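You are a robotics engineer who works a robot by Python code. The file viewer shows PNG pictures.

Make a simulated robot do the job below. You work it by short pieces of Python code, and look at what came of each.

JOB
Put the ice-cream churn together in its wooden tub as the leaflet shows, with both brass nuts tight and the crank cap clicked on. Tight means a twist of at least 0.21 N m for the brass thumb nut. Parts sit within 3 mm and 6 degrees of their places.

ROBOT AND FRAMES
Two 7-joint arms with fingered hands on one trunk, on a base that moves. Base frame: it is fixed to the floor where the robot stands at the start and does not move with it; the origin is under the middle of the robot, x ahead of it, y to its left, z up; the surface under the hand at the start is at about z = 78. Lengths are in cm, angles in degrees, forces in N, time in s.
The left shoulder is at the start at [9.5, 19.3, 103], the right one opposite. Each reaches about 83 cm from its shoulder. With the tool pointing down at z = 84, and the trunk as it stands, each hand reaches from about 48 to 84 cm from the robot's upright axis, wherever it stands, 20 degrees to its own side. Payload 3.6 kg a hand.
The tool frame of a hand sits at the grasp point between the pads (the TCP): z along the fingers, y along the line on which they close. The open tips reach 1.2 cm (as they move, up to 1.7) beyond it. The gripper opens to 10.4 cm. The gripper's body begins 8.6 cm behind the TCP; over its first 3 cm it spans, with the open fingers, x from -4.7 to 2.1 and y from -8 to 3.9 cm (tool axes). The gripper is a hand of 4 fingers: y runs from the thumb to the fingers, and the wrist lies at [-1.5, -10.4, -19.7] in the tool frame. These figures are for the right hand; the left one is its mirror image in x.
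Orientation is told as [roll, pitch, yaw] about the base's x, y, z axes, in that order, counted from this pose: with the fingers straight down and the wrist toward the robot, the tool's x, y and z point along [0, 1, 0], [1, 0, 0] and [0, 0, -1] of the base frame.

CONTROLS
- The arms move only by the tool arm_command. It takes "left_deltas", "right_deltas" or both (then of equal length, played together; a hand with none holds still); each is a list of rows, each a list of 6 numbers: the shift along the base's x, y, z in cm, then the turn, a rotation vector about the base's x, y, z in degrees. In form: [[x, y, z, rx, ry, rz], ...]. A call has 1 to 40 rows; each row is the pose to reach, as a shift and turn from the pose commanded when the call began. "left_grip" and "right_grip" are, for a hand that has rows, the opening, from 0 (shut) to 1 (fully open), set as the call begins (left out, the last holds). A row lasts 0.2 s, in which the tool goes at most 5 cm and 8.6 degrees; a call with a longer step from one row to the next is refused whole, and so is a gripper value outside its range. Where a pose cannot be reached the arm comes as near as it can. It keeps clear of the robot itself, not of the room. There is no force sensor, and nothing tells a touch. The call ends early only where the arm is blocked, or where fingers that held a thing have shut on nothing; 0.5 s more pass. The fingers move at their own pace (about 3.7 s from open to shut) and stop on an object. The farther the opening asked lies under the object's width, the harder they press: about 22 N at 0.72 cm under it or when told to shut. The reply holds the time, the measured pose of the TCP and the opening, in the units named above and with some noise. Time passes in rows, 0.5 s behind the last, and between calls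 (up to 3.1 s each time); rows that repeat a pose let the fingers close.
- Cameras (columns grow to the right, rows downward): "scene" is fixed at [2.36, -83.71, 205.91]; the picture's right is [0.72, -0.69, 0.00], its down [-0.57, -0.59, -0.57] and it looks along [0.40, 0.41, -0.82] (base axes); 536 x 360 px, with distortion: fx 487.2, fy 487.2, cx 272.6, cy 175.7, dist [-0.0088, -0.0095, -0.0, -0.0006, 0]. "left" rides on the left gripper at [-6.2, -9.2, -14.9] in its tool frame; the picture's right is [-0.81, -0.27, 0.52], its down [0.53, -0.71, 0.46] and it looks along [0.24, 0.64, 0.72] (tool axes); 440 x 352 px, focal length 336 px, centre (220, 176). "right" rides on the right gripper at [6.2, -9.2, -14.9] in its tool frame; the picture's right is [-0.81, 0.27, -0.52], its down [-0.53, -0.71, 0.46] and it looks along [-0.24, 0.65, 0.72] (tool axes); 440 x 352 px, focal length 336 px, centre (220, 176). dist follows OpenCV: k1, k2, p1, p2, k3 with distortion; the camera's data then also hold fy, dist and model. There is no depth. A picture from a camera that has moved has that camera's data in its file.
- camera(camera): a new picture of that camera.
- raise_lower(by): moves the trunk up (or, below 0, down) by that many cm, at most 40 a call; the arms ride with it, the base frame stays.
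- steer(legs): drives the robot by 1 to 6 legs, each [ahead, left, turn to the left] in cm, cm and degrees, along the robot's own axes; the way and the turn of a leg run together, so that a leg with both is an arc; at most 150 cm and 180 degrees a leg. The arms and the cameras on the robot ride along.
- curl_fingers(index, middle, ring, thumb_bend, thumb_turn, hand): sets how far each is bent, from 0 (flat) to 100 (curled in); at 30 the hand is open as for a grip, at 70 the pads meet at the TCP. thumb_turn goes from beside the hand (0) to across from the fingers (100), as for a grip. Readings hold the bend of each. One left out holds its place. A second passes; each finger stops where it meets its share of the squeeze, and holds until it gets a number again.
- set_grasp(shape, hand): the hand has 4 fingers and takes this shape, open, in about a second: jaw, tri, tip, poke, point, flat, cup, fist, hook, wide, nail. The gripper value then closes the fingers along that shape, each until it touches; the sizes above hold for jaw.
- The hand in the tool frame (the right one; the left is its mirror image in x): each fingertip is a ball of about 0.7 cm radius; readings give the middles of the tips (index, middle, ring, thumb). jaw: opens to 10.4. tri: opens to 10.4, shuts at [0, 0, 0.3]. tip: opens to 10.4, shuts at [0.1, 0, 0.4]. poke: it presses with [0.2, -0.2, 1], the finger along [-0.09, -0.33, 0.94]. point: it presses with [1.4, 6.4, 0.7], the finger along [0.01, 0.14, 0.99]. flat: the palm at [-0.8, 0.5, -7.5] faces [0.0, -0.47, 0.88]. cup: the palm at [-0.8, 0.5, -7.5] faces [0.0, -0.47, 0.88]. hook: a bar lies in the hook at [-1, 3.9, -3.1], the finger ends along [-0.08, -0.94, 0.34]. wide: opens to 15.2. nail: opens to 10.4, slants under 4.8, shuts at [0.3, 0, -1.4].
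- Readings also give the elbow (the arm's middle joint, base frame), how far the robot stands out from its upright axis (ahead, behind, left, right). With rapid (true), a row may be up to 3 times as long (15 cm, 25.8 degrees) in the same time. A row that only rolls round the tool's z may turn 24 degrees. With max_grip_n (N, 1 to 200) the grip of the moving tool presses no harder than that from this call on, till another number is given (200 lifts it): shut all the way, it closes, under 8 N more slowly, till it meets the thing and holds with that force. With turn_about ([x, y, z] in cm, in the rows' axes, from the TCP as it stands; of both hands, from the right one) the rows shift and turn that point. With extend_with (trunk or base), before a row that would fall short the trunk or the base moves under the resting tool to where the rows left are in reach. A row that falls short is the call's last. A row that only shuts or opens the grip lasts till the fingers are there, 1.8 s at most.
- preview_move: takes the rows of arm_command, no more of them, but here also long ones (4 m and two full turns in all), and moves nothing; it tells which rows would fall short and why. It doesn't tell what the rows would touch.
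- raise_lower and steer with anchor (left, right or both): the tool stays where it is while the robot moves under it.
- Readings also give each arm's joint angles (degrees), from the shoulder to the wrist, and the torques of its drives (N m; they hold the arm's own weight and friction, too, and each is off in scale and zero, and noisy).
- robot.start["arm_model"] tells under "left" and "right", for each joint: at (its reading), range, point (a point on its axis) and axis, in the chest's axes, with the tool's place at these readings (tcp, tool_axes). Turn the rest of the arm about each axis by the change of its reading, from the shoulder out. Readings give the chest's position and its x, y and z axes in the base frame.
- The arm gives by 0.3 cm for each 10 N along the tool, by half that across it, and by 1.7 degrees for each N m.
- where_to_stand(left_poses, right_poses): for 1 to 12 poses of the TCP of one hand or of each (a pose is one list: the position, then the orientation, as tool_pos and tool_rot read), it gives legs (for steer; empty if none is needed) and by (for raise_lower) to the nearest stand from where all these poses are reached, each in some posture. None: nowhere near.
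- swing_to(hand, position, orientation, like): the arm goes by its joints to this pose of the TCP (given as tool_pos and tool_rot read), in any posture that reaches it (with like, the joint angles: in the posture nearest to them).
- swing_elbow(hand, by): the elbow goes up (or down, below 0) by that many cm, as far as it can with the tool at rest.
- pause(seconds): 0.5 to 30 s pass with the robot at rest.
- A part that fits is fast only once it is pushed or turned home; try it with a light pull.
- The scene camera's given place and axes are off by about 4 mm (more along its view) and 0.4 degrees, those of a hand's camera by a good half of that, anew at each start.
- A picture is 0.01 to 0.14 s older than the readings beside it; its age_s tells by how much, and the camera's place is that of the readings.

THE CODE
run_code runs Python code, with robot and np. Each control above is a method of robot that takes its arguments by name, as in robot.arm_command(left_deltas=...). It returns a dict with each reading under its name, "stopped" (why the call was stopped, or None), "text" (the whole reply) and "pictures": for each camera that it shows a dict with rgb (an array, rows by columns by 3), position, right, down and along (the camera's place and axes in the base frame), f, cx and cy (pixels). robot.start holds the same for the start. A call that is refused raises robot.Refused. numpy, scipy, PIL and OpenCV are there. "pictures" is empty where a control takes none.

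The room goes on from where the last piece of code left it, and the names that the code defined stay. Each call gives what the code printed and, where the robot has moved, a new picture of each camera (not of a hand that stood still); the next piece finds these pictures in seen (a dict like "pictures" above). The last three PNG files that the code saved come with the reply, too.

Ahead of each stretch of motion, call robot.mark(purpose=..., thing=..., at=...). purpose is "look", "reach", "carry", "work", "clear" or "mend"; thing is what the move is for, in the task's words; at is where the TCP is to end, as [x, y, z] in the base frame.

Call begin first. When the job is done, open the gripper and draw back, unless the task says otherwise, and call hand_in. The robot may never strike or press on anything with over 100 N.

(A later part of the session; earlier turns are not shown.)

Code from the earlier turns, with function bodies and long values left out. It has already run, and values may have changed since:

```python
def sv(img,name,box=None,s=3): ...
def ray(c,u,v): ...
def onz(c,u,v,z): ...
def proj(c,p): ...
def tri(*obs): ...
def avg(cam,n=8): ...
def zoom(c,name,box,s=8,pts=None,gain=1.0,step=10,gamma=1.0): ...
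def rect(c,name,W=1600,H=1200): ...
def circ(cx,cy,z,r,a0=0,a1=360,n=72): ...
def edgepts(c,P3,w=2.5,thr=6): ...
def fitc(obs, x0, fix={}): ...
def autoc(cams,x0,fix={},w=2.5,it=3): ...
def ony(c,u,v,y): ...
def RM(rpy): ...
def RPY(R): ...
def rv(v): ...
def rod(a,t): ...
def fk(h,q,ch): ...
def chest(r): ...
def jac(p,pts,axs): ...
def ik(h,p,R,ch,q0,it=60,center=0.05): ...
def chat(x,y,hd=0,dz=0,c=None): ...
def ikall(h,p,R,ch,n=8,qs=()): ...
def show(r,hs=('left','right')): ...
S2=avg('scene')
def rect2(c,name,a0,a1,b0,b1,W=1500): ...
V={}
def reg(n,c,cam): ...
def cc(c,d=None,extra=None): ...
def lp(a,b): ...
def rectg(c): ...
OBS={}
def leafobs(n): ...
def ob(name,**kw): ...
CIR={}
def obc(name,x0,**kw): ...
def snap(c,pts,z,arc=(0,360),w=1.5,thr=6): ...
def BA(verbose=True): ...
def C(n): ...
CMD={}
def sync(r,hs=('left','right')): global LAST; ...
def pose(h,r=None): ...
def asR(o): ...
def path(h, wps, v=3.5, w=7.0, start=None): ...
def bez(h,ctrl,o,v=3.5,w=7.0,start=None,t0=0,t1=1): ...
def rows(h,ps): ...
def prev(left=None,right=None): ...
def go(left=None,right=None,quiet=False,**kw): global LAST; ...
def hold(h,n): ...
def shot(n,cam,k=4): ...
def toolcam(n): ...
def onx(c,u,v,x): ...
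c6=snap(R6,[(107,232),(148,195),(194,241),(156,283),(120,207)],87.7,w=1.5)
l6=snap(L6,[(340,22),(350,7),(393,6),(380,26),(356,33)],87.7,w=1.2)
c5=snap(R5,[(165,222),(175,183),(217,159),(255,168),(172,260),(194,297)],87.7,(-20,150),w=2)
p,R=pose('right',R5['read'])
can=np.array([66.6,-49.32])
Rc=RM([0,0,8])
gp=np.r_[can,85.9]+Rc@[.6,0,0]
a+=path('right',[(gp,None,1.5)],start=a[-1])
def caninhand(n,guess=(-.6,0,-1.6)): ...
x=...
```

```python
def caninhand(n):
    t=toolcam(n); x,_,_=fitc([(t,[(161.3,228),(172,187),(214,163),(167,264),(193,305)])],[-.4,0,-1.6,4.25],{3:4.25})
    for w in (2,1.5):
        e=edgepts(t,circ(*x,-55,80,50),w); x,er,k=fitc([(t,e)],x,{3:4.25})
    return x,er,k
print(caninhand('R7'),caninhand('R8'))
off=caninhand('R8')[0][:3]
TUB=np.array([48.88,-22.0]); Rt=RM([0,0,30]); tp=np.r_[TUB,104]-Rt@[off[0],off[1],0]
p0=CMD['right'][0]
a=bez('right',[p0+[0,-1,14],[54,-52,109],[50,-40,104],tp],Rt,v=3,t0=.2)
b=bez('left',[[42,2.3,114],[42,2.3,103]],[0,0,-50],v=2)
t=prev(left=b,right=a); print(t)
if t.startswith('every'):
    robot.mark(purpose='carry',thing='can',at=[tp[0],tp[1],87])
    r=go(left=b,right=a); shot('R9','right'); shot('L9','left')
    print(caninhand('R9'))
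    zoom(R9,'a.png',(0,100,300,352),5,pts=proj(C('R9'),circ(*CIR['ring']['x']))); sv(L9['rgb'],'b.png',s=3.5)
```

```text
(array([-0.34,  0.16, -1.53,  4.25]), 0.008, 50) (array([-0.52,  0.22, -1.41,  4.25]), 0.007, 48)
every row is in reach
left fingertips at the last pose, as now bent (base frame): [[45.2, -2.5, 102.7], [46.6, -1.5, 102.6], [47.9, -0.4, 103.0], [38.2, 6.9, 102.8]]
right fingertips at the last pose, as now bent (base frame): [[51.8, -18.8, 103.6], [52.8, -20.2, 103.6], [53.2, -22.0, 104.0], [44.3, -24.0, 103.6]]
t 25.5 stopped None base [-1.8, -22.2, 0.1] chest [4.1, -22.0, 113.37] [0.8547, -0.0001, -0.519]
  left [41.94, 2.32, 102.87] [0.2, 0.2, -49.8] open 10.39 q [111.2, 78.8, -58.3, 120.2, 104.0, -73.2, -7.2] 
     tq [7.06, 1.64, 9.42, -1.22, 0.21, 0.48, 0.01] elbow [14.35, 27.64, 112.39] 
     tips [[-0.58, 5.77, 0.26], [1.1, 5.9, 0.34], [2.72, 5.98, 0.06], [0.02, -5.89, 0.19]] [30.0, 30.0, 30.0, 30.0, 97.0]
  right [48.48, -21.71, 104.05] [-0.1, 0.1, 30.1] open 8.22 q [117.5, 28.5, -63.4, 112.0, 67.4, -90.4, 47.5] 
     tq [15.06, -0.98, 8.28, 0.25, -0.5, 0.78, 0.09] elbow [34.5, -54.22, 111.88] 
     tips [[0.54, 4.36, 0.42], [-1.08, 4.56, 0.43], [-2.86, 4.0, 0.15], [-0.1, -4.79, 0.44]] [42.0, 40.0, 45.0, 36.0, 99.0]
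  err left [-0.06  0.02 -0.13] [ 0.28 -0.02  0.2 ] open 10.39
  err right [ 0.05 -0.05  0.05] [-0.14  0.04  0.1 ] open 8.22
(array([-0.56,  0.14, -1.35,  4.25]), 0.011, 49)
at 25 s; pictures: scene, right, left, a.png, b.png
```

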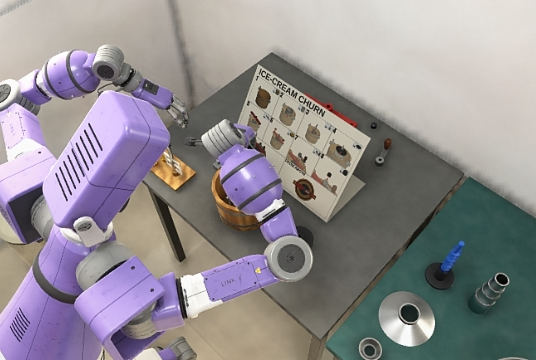

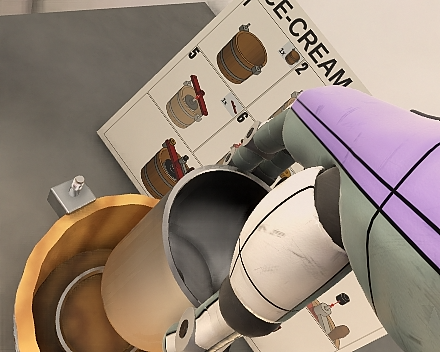

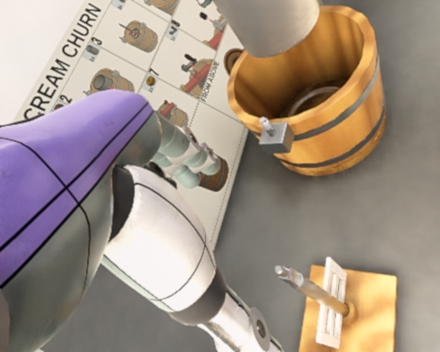

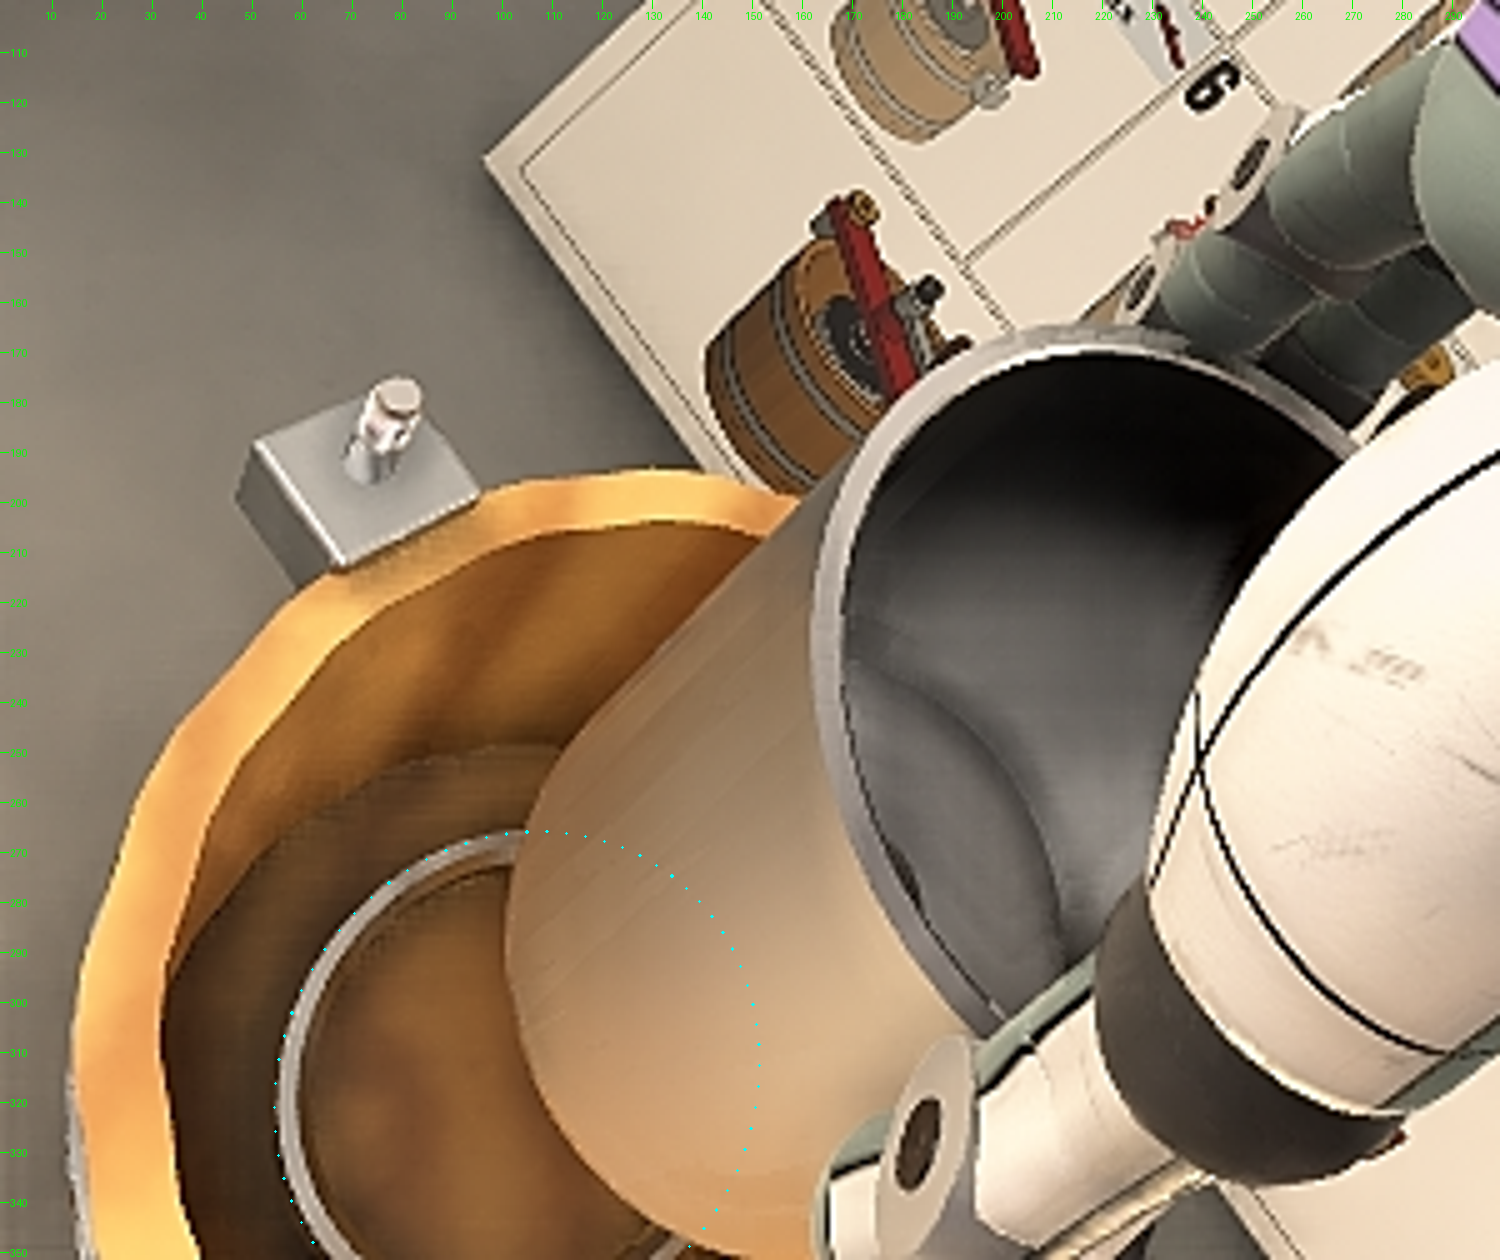

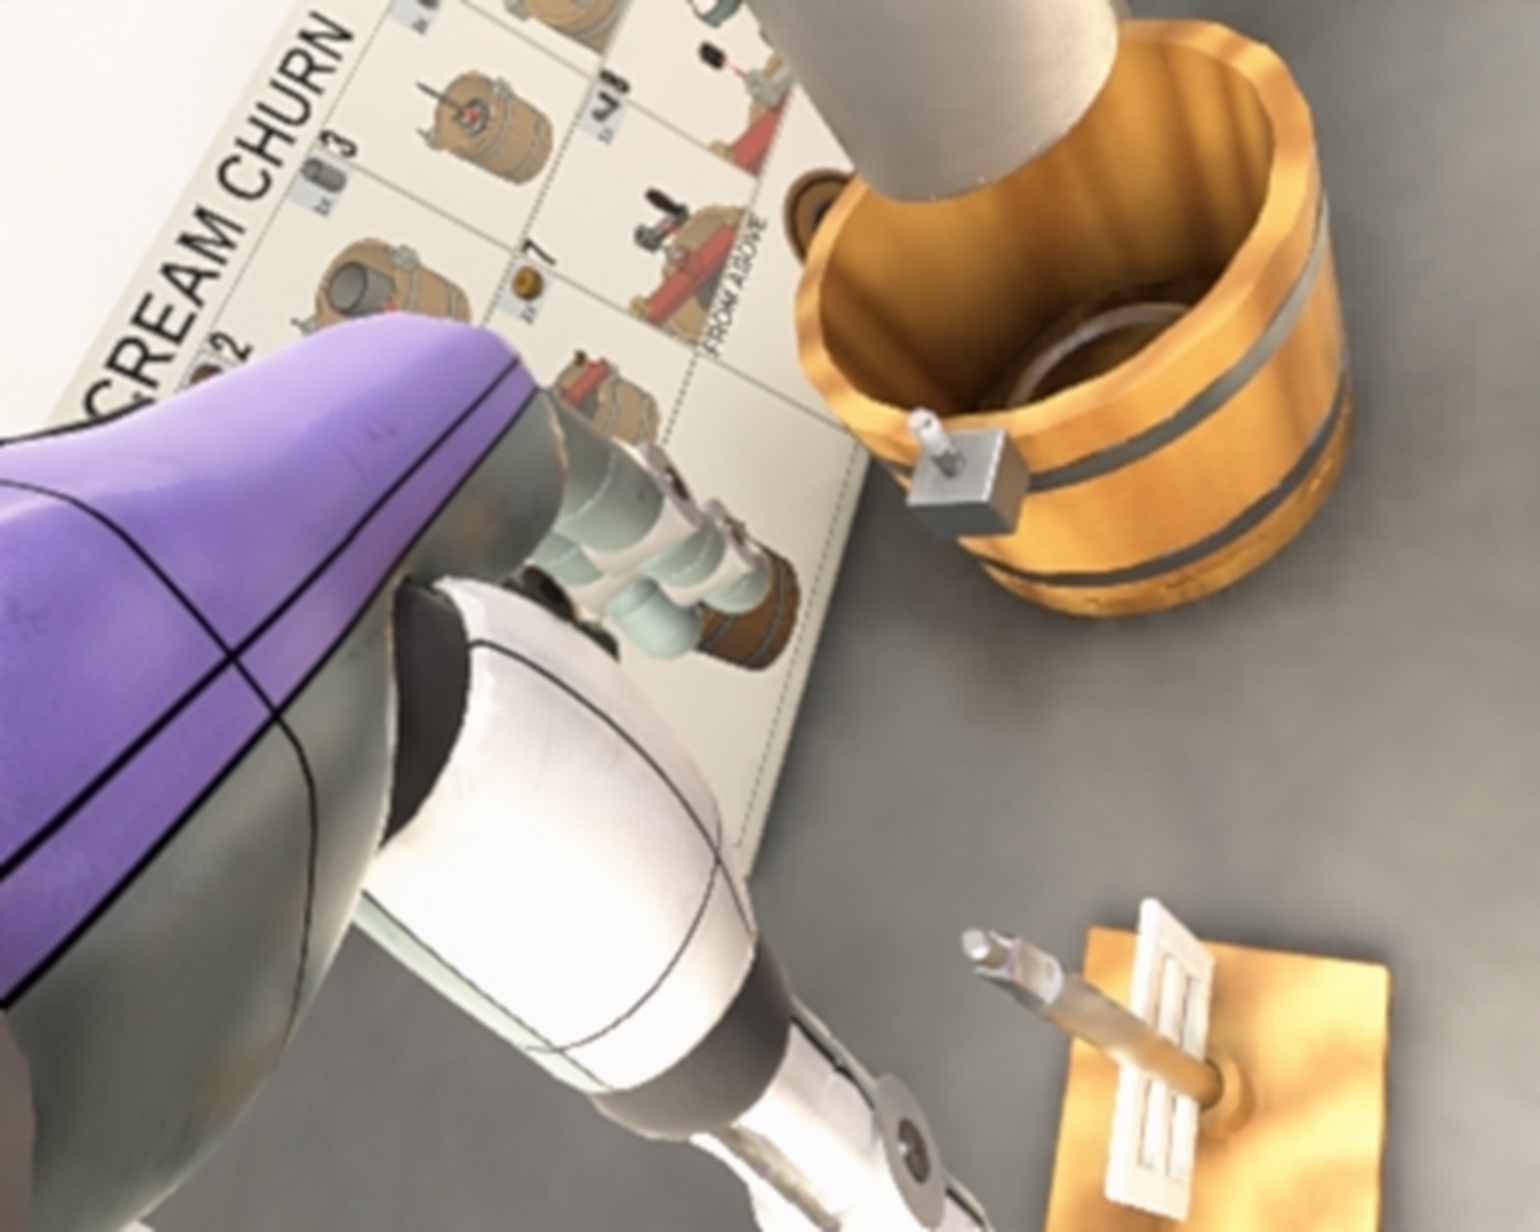

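```python
print(leafobs('R9'),leafobs('L9'))
ob('sLtop',R9=(79.3,178.7),L9=(263.3,119.3)); ob('bL2',R9=(96,198.7)); ob('bL1',L9=(258.7,143.3))
ob('bL3',R9=(68,213.3),L9=(287.3,122),L6=(347.2,230.2)); ob('bL4',R9=(50,187.5),L9=(281.7,143.3),L6=(337,249.6))
obc('ring',0,R9=snap(R9,[(104,265),(78,275),(60,297),(55.3,320),(62,346)],80.4,(50,160)))
BA()
fr=snap(R9,[(108,259),(102,275),(100.5,290),(105,315),(116,334),(135,348)],96,(100,195),w=1.5)
fl=snap(L9,[(250,54.5),(265,57),(285,51),(305,36),(316,20),(319,10)],96,(60,190),w=1.5)
print(len(fr),len(fl),fitc([(C('R9'),fr),(C('L9'),fl)],[48.9,-22,96,4.25]),fitc([(C('R9'),fr)],[48.9,-22,96,4.25],{2:96,3:4.25}),fitc([(C('L9'),fl)],[48.9,-22,96,4.25],{2:96,3:4.25}))
zoom(L9,'a.png',(265,245,405,352),11); zoom(L9,'b.png',(245,105,305,160),16)
```

```text
5 6
{'scene': array([-0.02,  0.17, -0.18, -0.08, -0.25,  0.31]), 'left': array([-0.08, -0.08, -0.13, -0.01,  0.11, -0.02]), 'right': array([ 0.06, -0.09,  0.59,  0.01, -0.05,  0.13])} 
sd [0.27 0.27 0.28 0.11 0.11 0.12 0.1  0.1  0.13 0.09 0.08 0.08 0.1  0.1
 0.13 0.08 0.08 0.08]
{'L0': (0.19, 'bL1', 0.7), 'L1': (0.1, 'f4', 0.2), 'L3': (0.12, 'bR1', 0.4), 'L6': (0.22, 'bL4', 0.9), 'L9': (0.24, 'sLtop', 0.8), 'R0': (0.16, 'bR4', 0.6), 'R1': (0.14, 'bL2', 0.5), 'R2': (0.1, 'f1', 0.2), 'R3': (0.07, 'f7', 0.2), 'R4': (0.05, 'crh', 0.1), 'R6': (0.21, 'f7', 0.3), 'R9': (0.22, 'bL2', 0.5), 'S0': (0.1, 'crh', 0.3), 'can0R3': 0.21, 'can0S0': 0.32, 'can0R4': 0.21, 'ringR0': 0.18, 'ringR1': 0.23, 'ringL3': 0.17, 'ringL6': 0.17, 'ringR9': 0.18, 'lidR0': 0.21, 'lidR1': 0.19, 'lidS0': 0.15, 'can1R6': 0.23, 'can1L6': 0.32}
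{'bR1': array([ 50.8 , -30.66,  91.18]), 'bR2': array([ 50.9 , -33.09,  91.27]), 'bR3': array([ 48.12, -33.19,  91.5 ]), 'bR4': array([ 48.04, -30.73,  91.33]), 'sRtop': array([ 49.44, -32.  ,  93.89]), 'lidh': array([ 52.5 , -41.19,  80.47]), 'bL2': array([ 49.85, -13.22,  91.26]), 'crh': array([ 91.41, -39.65,  79.93]), 'lfb': array([ 82.03, -41.92,  78.05]), 'bL1': array([ 49.62, -10.7 ,  91.46]), 'bL3': array([ 47.2 , -13.41,  91.23]), 'bL4': array([ 47.06, -10.81,  91.23]), 'sLtop': array([ 48.4 , -11.98,  93.9 ])}
{'can0': array([ 70.25, -52.66,  87.68,   4.22]), 'ring': array([ 48.95, -21.99,  80.43,   4.93]), 'lid': array([ 52.53, -41.24,  79.03,   4.41]), 'can1': array([ 66.64, -49.29,  87.52,   4.26])}
46 39 (array([ 48.44, -22.18,  96.2 ,   4.22]), 0.015, 85) (array([ 48.53, -22.19,  96.  ,   4.25]), 0.01, 46) (array([ 48.6 , -22.42,  96.  ,   4.25]), 0.017, 39)
at 25 s; pictures: a.png, b.png
```

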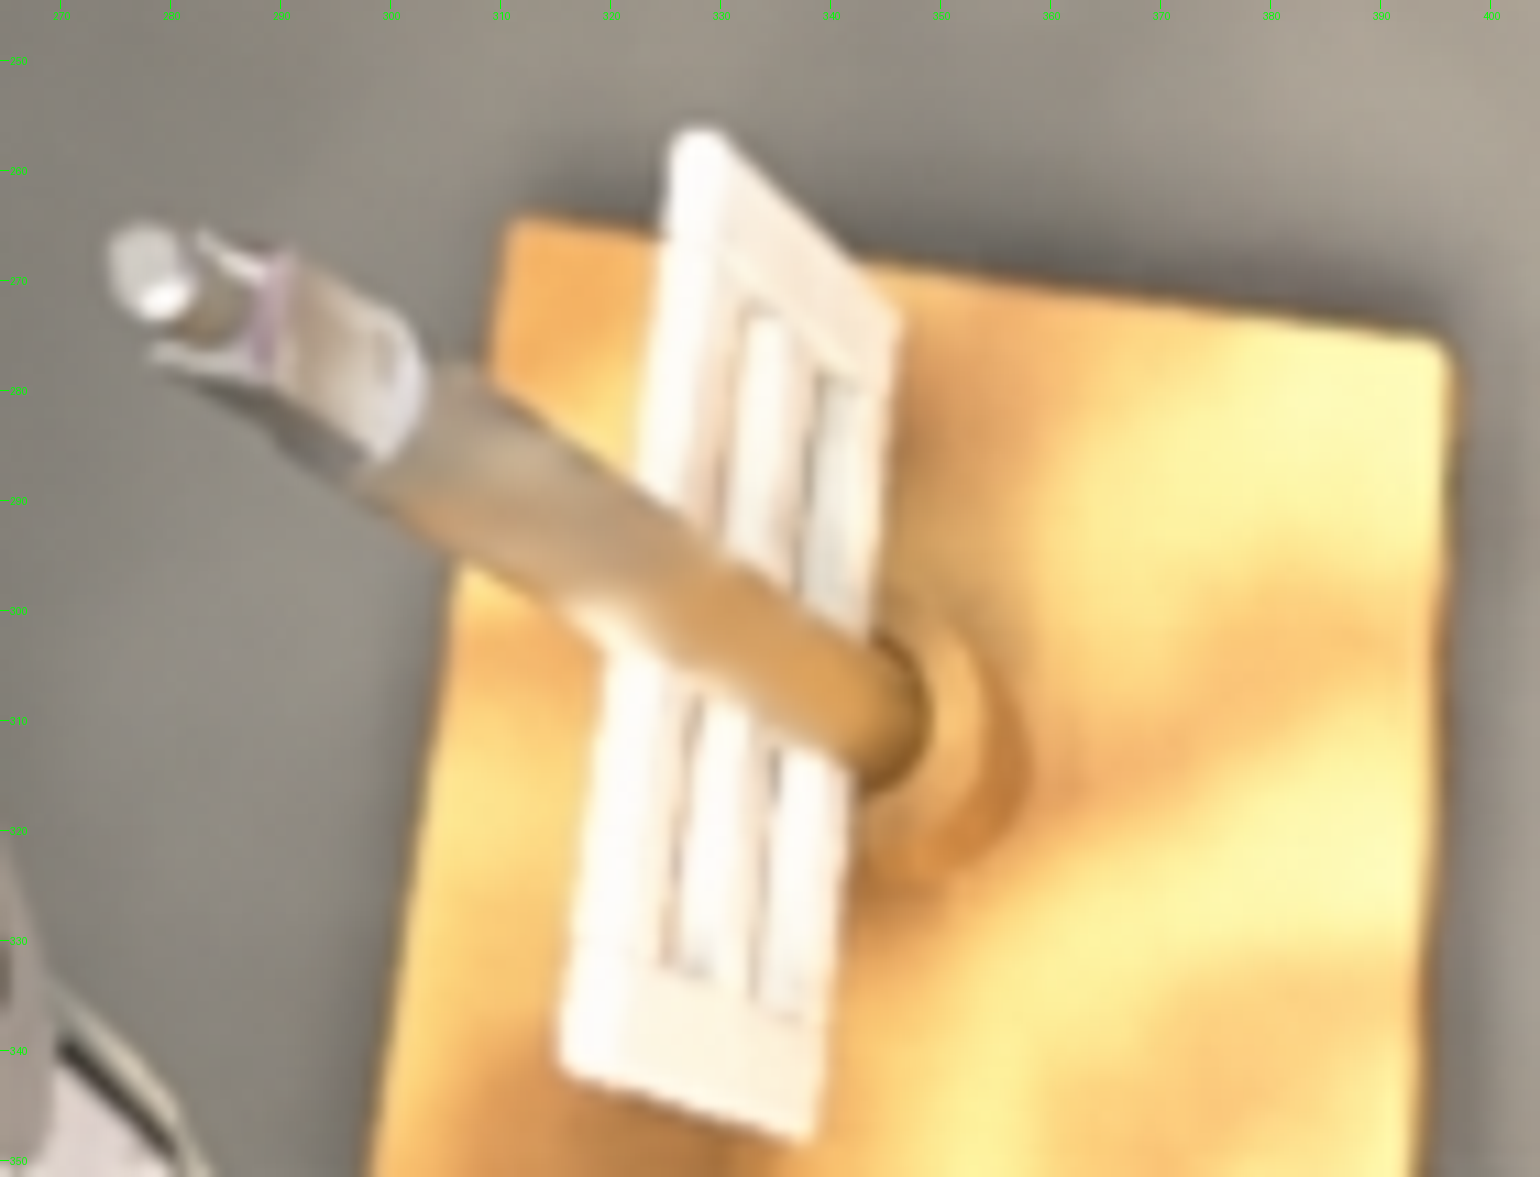

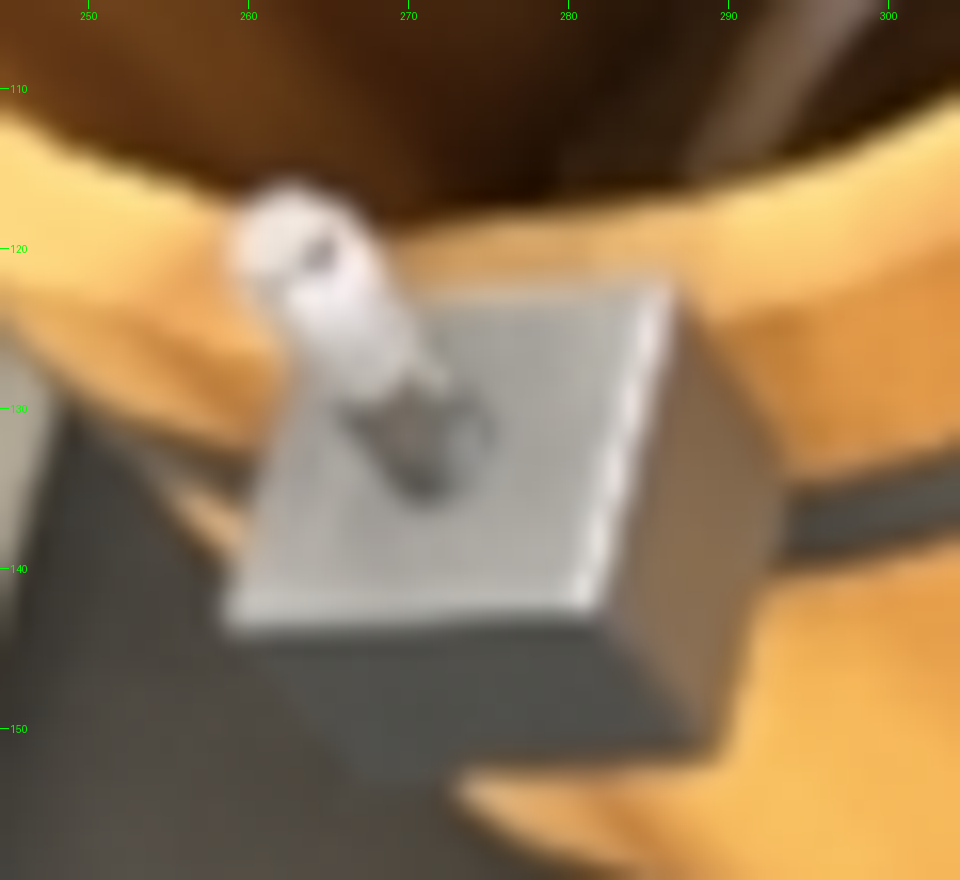

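```python
TUB=np.array([48.93,-21.99])
p,R=pose('right'); foot=R.T@(np.array([48.46,-22.19,96.12])-p)
Rn=rv([0.3,-2.2,0])@CMD['right'][1]; tp=np.r_[TUB,81.4]-Rn@foot
a=bez('right',[tp+[0,0,11],tp],Rn,v=2.5,t1=.5)
r=go(right=a); shot('R10','right')
p,R=pose('right'); f=p+R@foot; print(f)
zoom(R10,'a.png',(40,180,220,352),7,pts=np.r_[proj(C('R10'),circ(*CIR['ring']['x'])),proj(C('R10'),circ(*f,4.24))],gamma=.7)
```

```text
t 27.2 stopped None base [-1.8, -22.2, 0.1] chest [4.1, -22.0, 113.39] [0.8548, -0.0001, -0.5189]
  right [48.56, -21.71, 89.34] [-0.9, -1.9, 30.2] open 8.07 q [101.2, 32.8, -74.2, 117.1, 46.5, -76.9, 50.6] 
     tq [14.56, -0.45, 8.29, 2.22, -0.64, 0.69, 0.1] elbow [32.07, -55.8, 103.52] 
     tips [[0.54, 4.36, 0.42], [-1.16, 4.49, 0.44], [-2.86, 4.0, 0.15], [-0.02, -4.84, 0.38]] [42.0, 41.0, 45.0, 37.0, 99.0]
  err right [-0.08 -0.14  0.01] [-0.13  0.1   0.18] open 8.07
[ 48.84 -22.15  81.41]
at 27 s; pictures: scene, right, a.png
```

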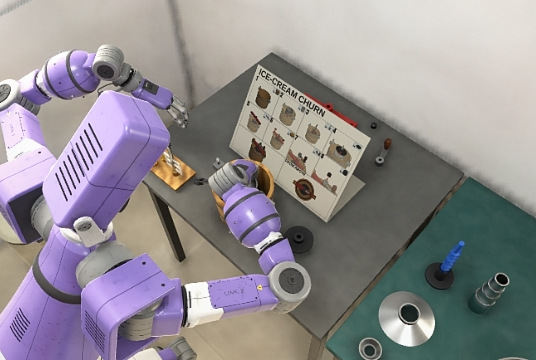

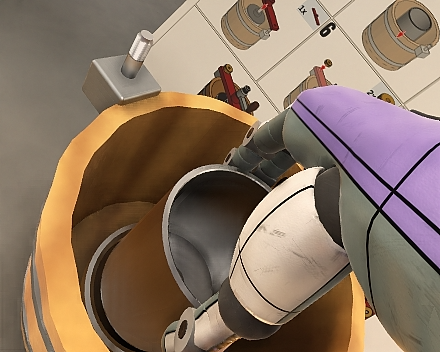

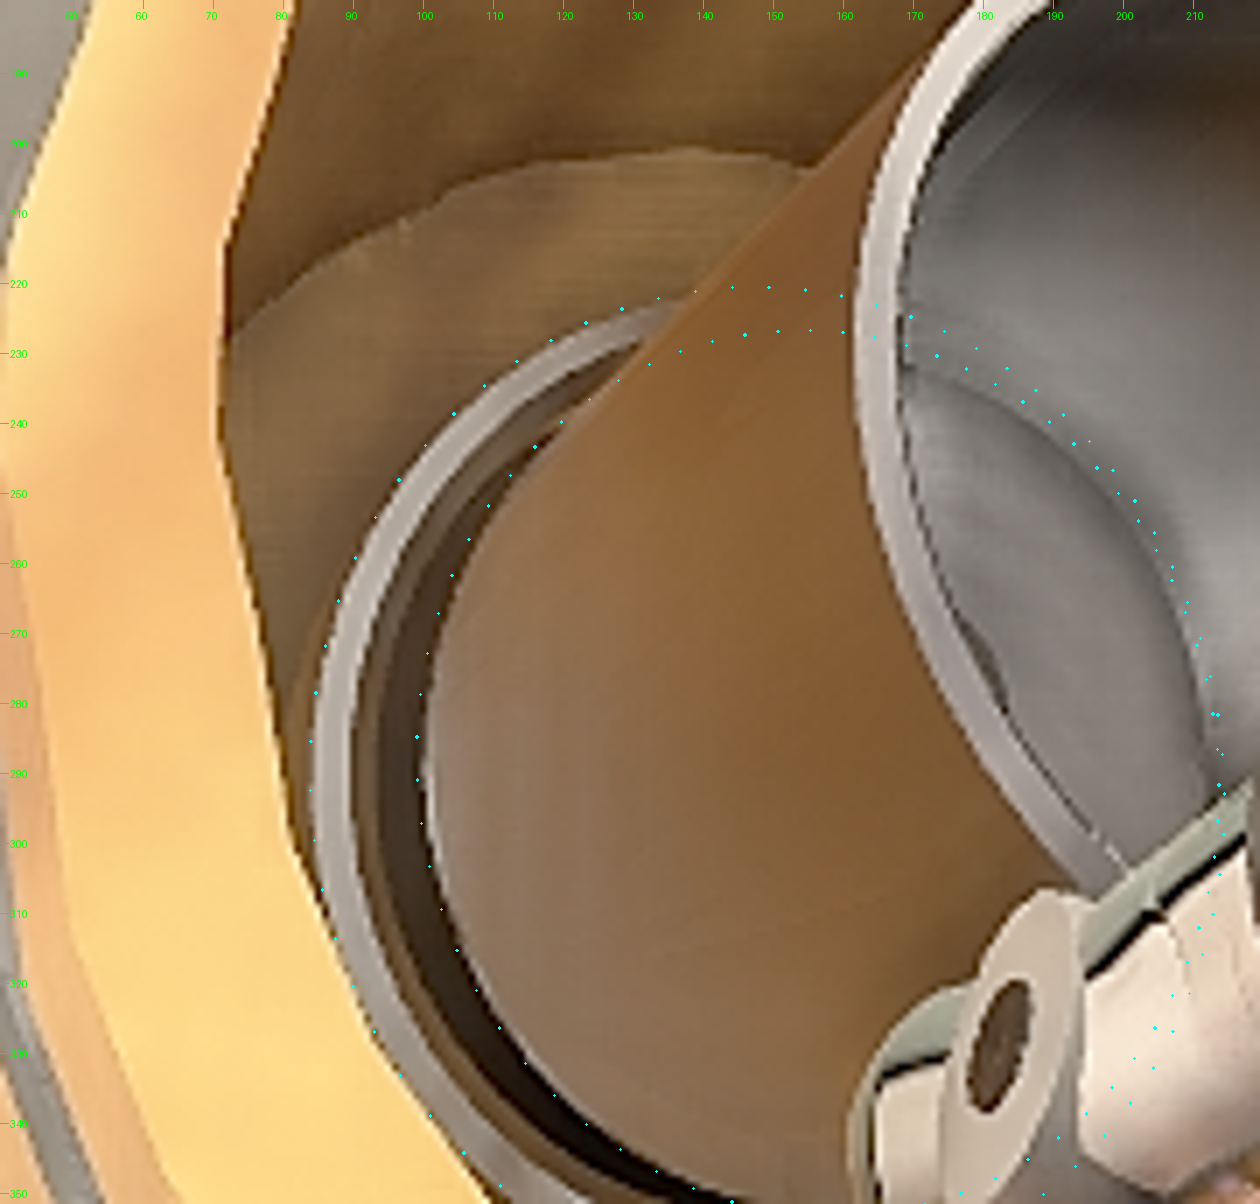

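```python
print(fitc([(C('R10'),[(73,227),(90,215),(110,204.5),(138,200.5),(154,203)]),(C('R0'),[(20,167),(56,157),(90,168),(111,195),(111.5,205)]),(C('L3'),[(292,320),(300,291),(318,275.5),(338,272),(360,277)])],[48.9,-22,79.2,7.3]))
p0=CMD['right'][0]
r=go(right=path('right',[(p0+[.08,.14,-.6],None,.6),(p0+[.08,.14,-2.25],None,.6)])); shot('R11','right')
p,R=pose('right'); f=p+R@foot; print(f,caninhand('R10'),caninhand('R11'))
zoom(R11,'a.png',(40,160,240,352),6,pts=np.r_[proj(C('R11'),circ(*CIR['ring']['x'])),proj(C('R11'),circ(*f,4.24))],gamma=.7)
zoom(R10,'b.png',(75,20,175,115),11)
```

```text
(array([ 49.18, -21.93,  78.84,   7.21]), 0.025, 15)
t 28.6 stopped None base [-1.8, -22.2, 0.1] chest [4.08, -22.11, 113.4] [0.855, -0.0001, -0.5186]
  right [48.68, -21.38, 87.45] [-0.9, -1.9, 30.1] open 8.06 q [99.1, 32.2, -75.3, 116.0, 43.9, -75.4, 50.7] 
     tq [12.8, -1.36, 6.26, 2.05, -0.05, 0.55, 0.11] elbow [32.0, -55.25, 102.34] 
     tips [[0.54, 4.36, 0.42], [-1.13, 4.48, 0.39], [-2.86, 4.0, 0.15], [-0.02, -4.84, 0.38]] [42.0, 41.0, 45.0, 37.0, 99.0]
  err right [-0.04  0.05  0.37] [-0.13  0.1   0.08] open 8.06
[ 48.95 -21.82  79.52] (array([-0.62,  0.16, -1.39,  4.25]), 0.006, 47) (array([-0.61,  0.29, -1.35,  4.25]), 0.012, 49)
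at 29 s; pictures: scene, right, a.png, b.png
```

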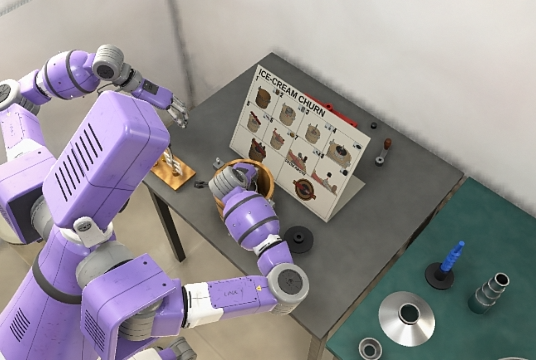

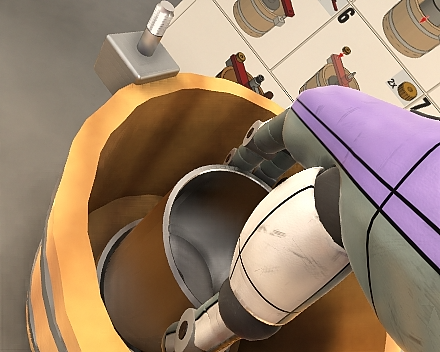

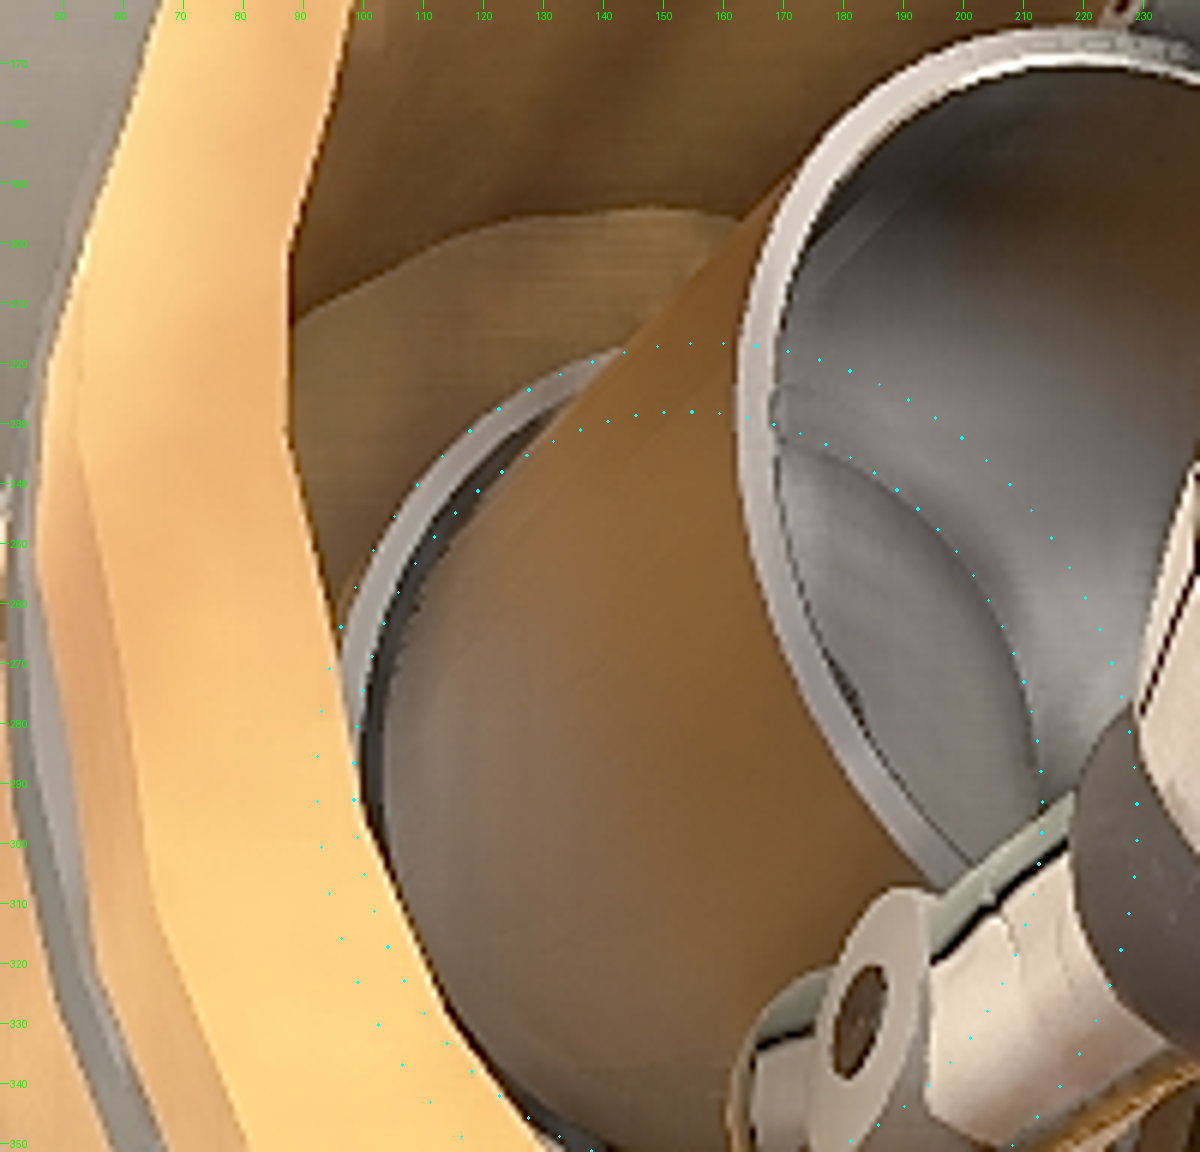

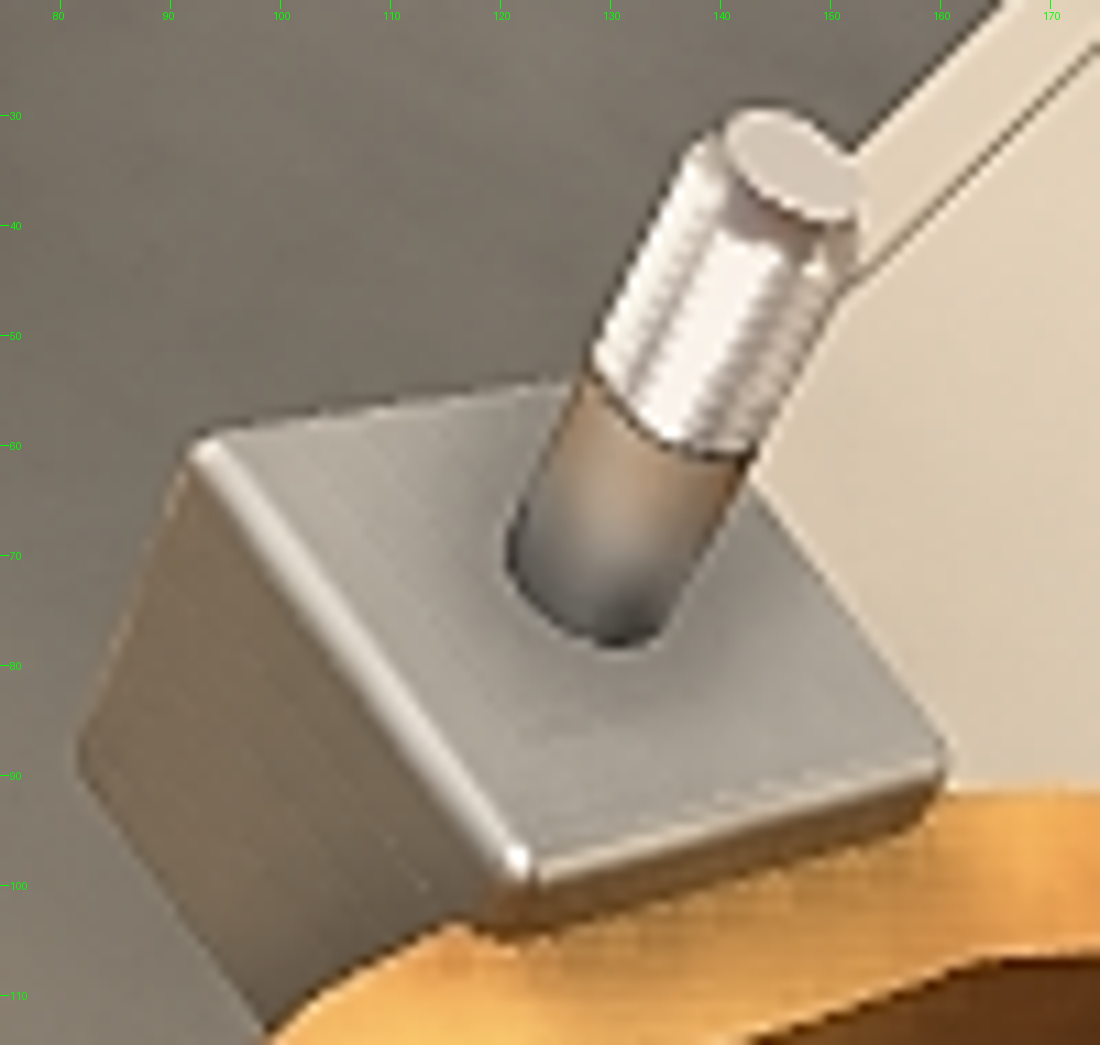

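```python
robot.mark(purpose='clear',thing='can',at=[52.5,-41.2,101])
p0=CMD['right'][0]
r=go(right=[(p0+[0,0,.15],CMD['right'][1])]*3,right_grip=0.95)
a=path('right',[(p0+[0,0,3],None,1.5)]); a+=bez('right',[p0+[0,0,15],[51,-30,102],[52.5,-41.2,101]],[0,0,60],start=a[-1],t0=.3)
t=prev(right=a); print(t)
r=go(right=a); shot('R12','right'); shot('L12','left')
ob('sLtop',R10=(146.3,34.4)); ob('bL4',R10=(91.3,59.5)); ob('bL3',R10=(122,100.5)); ob('bL2',R10=(161.3,88))
ob('dtop',L9=(277.8,268.6),S0=(164.8,136.7)); ob('bd1',L9=(310.3,264),S0=(195.8,172),L0=(353.5,345),L6=(331.7,335.5)); ob('bd2',L9=(397,275.3),S0=(174.5,190.2))
BA()
print('paddle',tri((C('L9'),327.8,256),(C('S0'),178.8,162.8)),tri((C('L9'),317.7,342.3),(C('S0'),163.2,151.6)))
for z in (86.5,87,87.5,88): 
    a_,b_=onz(C('L9'),327.8,256,z),onz(C('L9'),317.7,342.3,z); print(z,(a_+b_)/2,np.linalg.norm(a_-b_),np.degrees(np.arctan2(*(b_-a_)[[1,0]])))
zoom(R12,'a.png',(20,0,260,200),6)
```

```text
t 29.6 stopped None base [-1.8, -22.2, 0.1] chest [4.1, -22.09, 113.39] [0.8549, -0.0001, -0.5188]
  right [48.59, -21.48, 87.38] [-0.9, -1.9, 30.2] open 9.53 q [98.9, 32.4, -75.4, 116.2, 43.8, -75.3, 50.8] 
     tq [13.45, 0.18, 7.37, 2.48, -0.5, 0.53, 0.1] elbow [32.08, -55.68, 102.69] 
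     tips [[0.53, 5.29, 0.43], [-1.07, 5.56, 0.46], [-2.79, 5.39, 0.09], [0.01, -5.78, 0.24]] [35.0, 32.0, 34.0, 33.0, 98.0]
  err right [-0.13 -0.05  0.15] [-0.13  0.1   0.18] open 9.53
every row is in reach
right fingertips at the last pose, as now bent (base frame): [[54.5, -36.2, 100.6], [56.1, -36.8, 100.6], [57.5, -37.9, 101.0], [49.5, -46.2, 100.8]]
t 32.4 stopped None base [-1.8, -22.19, 0.1] chest [4.09, -22.08, 113.45] [0.8552, -0.0001, -0.5183]
  right [52.46, -41.35, 100.95] [-0.2, -0.3, 60.2] open 9.78 q [106.2, 53.7, -53.5, 96.0, 96.3, -80.0, -20.5] 
     tq [13.44, 1.92, 7.59, 1.14, 0.33, 0.76, 0.07] elbow [26.01, -65.03, 108.71] 
     tips [[0.64, 5.4, 0.38], [-1.07, 5.67, 0.42], [-2.75, 5.78, 0.01], [-0.05, -5.69, 0.19]] [33.0, 32.0, 32.0, 33.0, 98.0]
  err right [-0.04 -0.15 -0.05] [ 0.16 -0.32  0.2 ] open 9.78
{'scene': array([ 0.02,  0.15, -0.23, -0.09, -0.26,  0.32]), 'left': array([-0.04, -0.06, -0.16,  0.05,  0.09, -0.03]), 'right': array([ 0.07, -0.06,  0.56,  0.01, -0.03,  0.14])} 
sd [0.27 0.27 0.25 0.11 0.11 0.09 0.1  0.1  0.13 0.08 0.08 0.07 0.09 0.09
 0.13 0.08 0.08 0.07]
{'L0': (0.17, 'bL1', 0.5), 'L1': (0.1, 'f4', 0.2), 'L3': (0.13, 'bR1', 0.4), 'L6': (0.25, 'bL4', 0.7), 'L9': (0.32, 'bd1', 1.1), 'R0': (0.15, 'bR4', 0.6), 'R1': (0.14, 'bL2', 0.5), 'R10': (0.05, 'bL2', 0.1), 'R2': (0.1, 'f1', 0.2), 'R3': (0.07, 'f7', 0.2), 'R4': (0.05, 'crh', 0.1), 'R6': (0.21, 'f7', 0.3), 'R9': (0.26, 'bL2', 0.7), 'S0': (0.11, 'bd1', 0.4), 'can0R3': 0.21, 'can0S0': 0.32, 'can0R4': 0.21, 'ringR0': 0.19, 'ringR1': 0.23, 'ringL3': 0.17, 'ringL6': 0.18, 'ringR9': 0.17, 'lidR0': 0.21, 'lidR1': 0.2, 'lidS0': 0.15, 'can1R6': 0.23, 'can1L6': 0.34}
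{'bR1': array([ 50.79, -30.69,  91.19]), 'bR2': array([ 50.89, -33.12,  91.29]), 'bR3': array([ 48.11, -33.22,  91.51]), 'bR4': array([ 48.04, -30.76,  91.34]), 'sRtop': array([ 49.44, -32.03,  93.9 ]), 'lidh': array([ 52.5 , -41.23,  80.5 ]), 'bL2': array([ 49.84, -13.25,  91.3 ]), 'crh': array([ 91.37, -39.7 ,  79.99]), 'lfb': array([ 81.99, -41.96,  78.12]), 'bL1': array([ 49.62, -10.74,  91.43]), 'bL3': array([ 47.2 , -13.45,  91.22]), 'bL4': array([ 47.06, -10.85,  91.2 ]), 'sLtop': array([ 48.39, -12.  ,  93.91]), 'dtop': array([41.22,  2.4 , 97.11]), 'bd1': array([45.98, -1.77, 78.86]), 'bd2': array([37.04, -2.54, 78.74])}
{'can0': array([ 70.24, -52.69,  87.7 ,   4.22]), 'ring': array([ 48.96, -22.02,  80.44,   4.94]), 'lid': array([ 52.51, -41.27,  79.07,   4.41]), 'can1': array([ 66.62, -49.32,  87.56,   4.26])}
paddle (array([41.48, -1.18, 87.52]), [0.07, 0.07]) (array([40.93,  6.01, 86.95]), [0.02, 0.02])
86.5 [41.42  2.31 86.5 ] 7.446982778151975 95.03532620281973
87 [41.26  2.36 87.  ] 7.328401328881475 95.03532620281979
87.5 [41.1   2.41 87.5 ] 7.2098198796109765 95.03532620281972
88 [40.94  2.46 88.  ] 7.091238430340477 95.03532620281977
at 32 s; pictures: scene, right, a.png
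```

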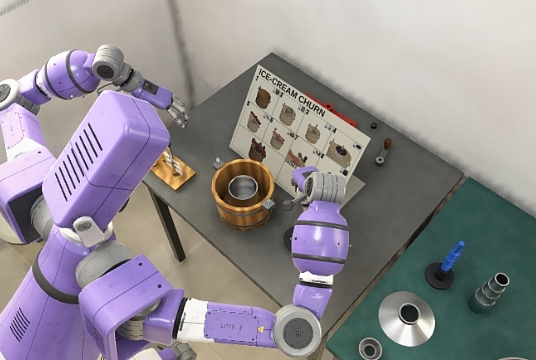

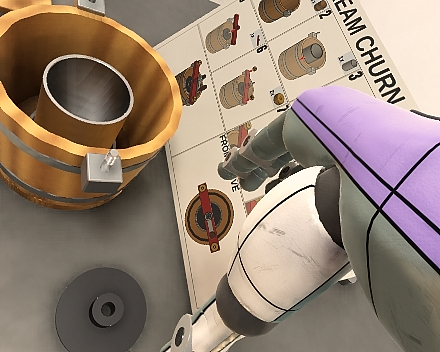

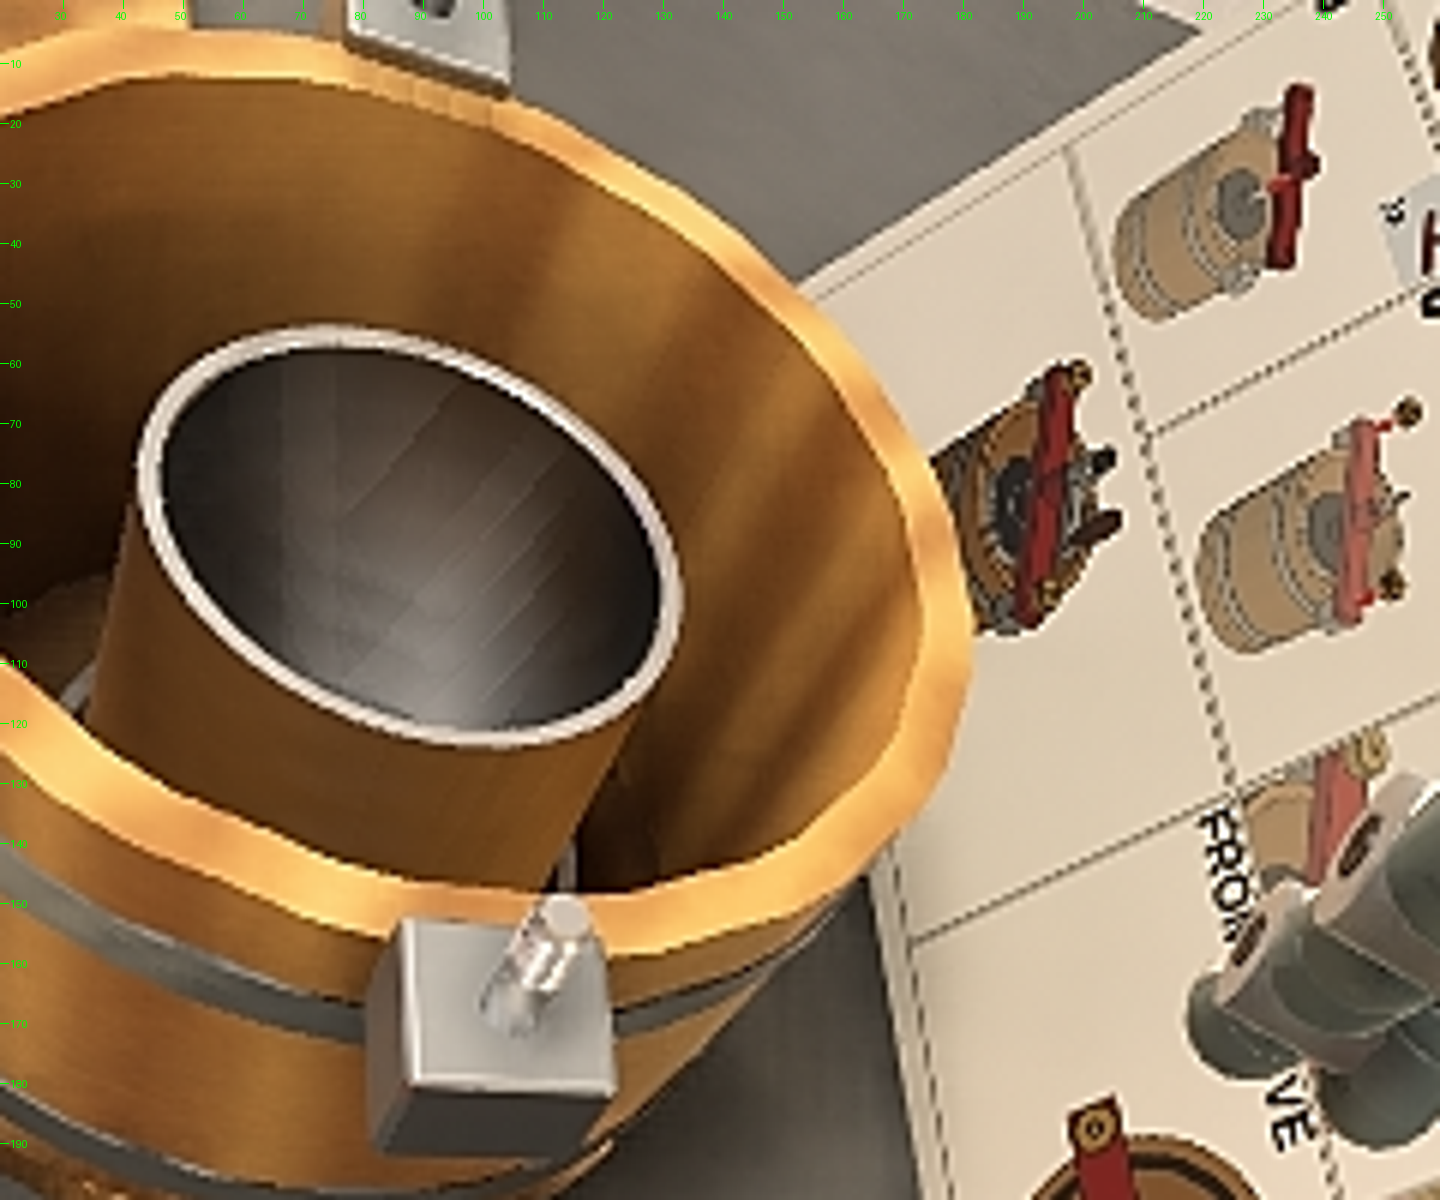

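```python
print(leafobs('R12'))
ob('sRtop',R12=(113.7,152.2)); ob('bR4',R12=(85.8,152.3)); ob('bR3',R12=(87.6,181)); ob('bR2',R12=(122.3,182))
zoom(R12,'a.png',(45,255,160,352),11,gamma=.6)
zoom(L12,'b.png',(220,0,390,140),8)
shot('S12','scene')
def zat(c,u,v,xy):
    o,d=ray(c,u,v); t=((np.array(xy)-o[:2])@d[:2])/(d[:2]@d[:2]); p=o+t*d; return p
ax=[41.21,2.39]
for uv in [(277.8,268.6),(285.7,273),(296.2,280.3),(342.5,309.5)]: print(zat(C('L9'),*uv,ax))
print(np.linalg.norm(zat(C('L9'),311,280.8,ax)[:2]-zat(C('L9'),302,293,ax)[:2]))
print([onz(C('L9'),*uv,96) for uv in [(282.5,265.3),(278,276.7),(289.3,279.7),(292,267.3)]])
print('socket',fitc([(C('R4'),[(128,289),(138,282),(150,289),(153.5,299),(149,310),(141,313)])],[70.24,-52.69,79,1],{0:70.24,1:-52.69}),fitc([(C('R4'),[(130,291),(138,285.7),(147,290),(150.3,299),(146,307.5),(139,309.7)])],[70.24,-52.69,79,1],{0:70.24,1:-52.69}),fitc([(C('R4'),[(130.5,295),(137,289.7),(143,293),(144.7,299),(142,305),(137,307)])],[70.24,-52.69,79,1],{0:70.24,1:-52.69}))
print('canfloor',fitc([(C('R4'),[(130,252),(150,255),(170,272),(179,295),(177,318)])],[70.24,-52.69,79,1],{0:70.24,1:-52.69}))
```

```text
7
[41.22  2.41 97.13]
[41.2   2.37 95.8 ]
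[41.21  2.4  93.72]
[41.2   2.37 80.5 ]
1.164862798497076
[array([41.48,  1.94, 96.  ]), array([41.6 ,  2.77, 96.  ]), array([40.75,  2.77, 96.  ]), array([40.77,  1.93, 96.  ])]
socket (array([ 70.24, -52.69,  79.02,   1.19]), 0.043, 6) (array([ 70.24, -52.69,  78.96,   0.93]), 0.035, 6) (array([ 70.24, -52.69,  78.53,   0.65]), 0.016, 6)
canfloor (array([ 70.24, -52.69,  78.02,   4.  ]), 0.018, 5)
at 32 s; pictures: a.png, b.png
```

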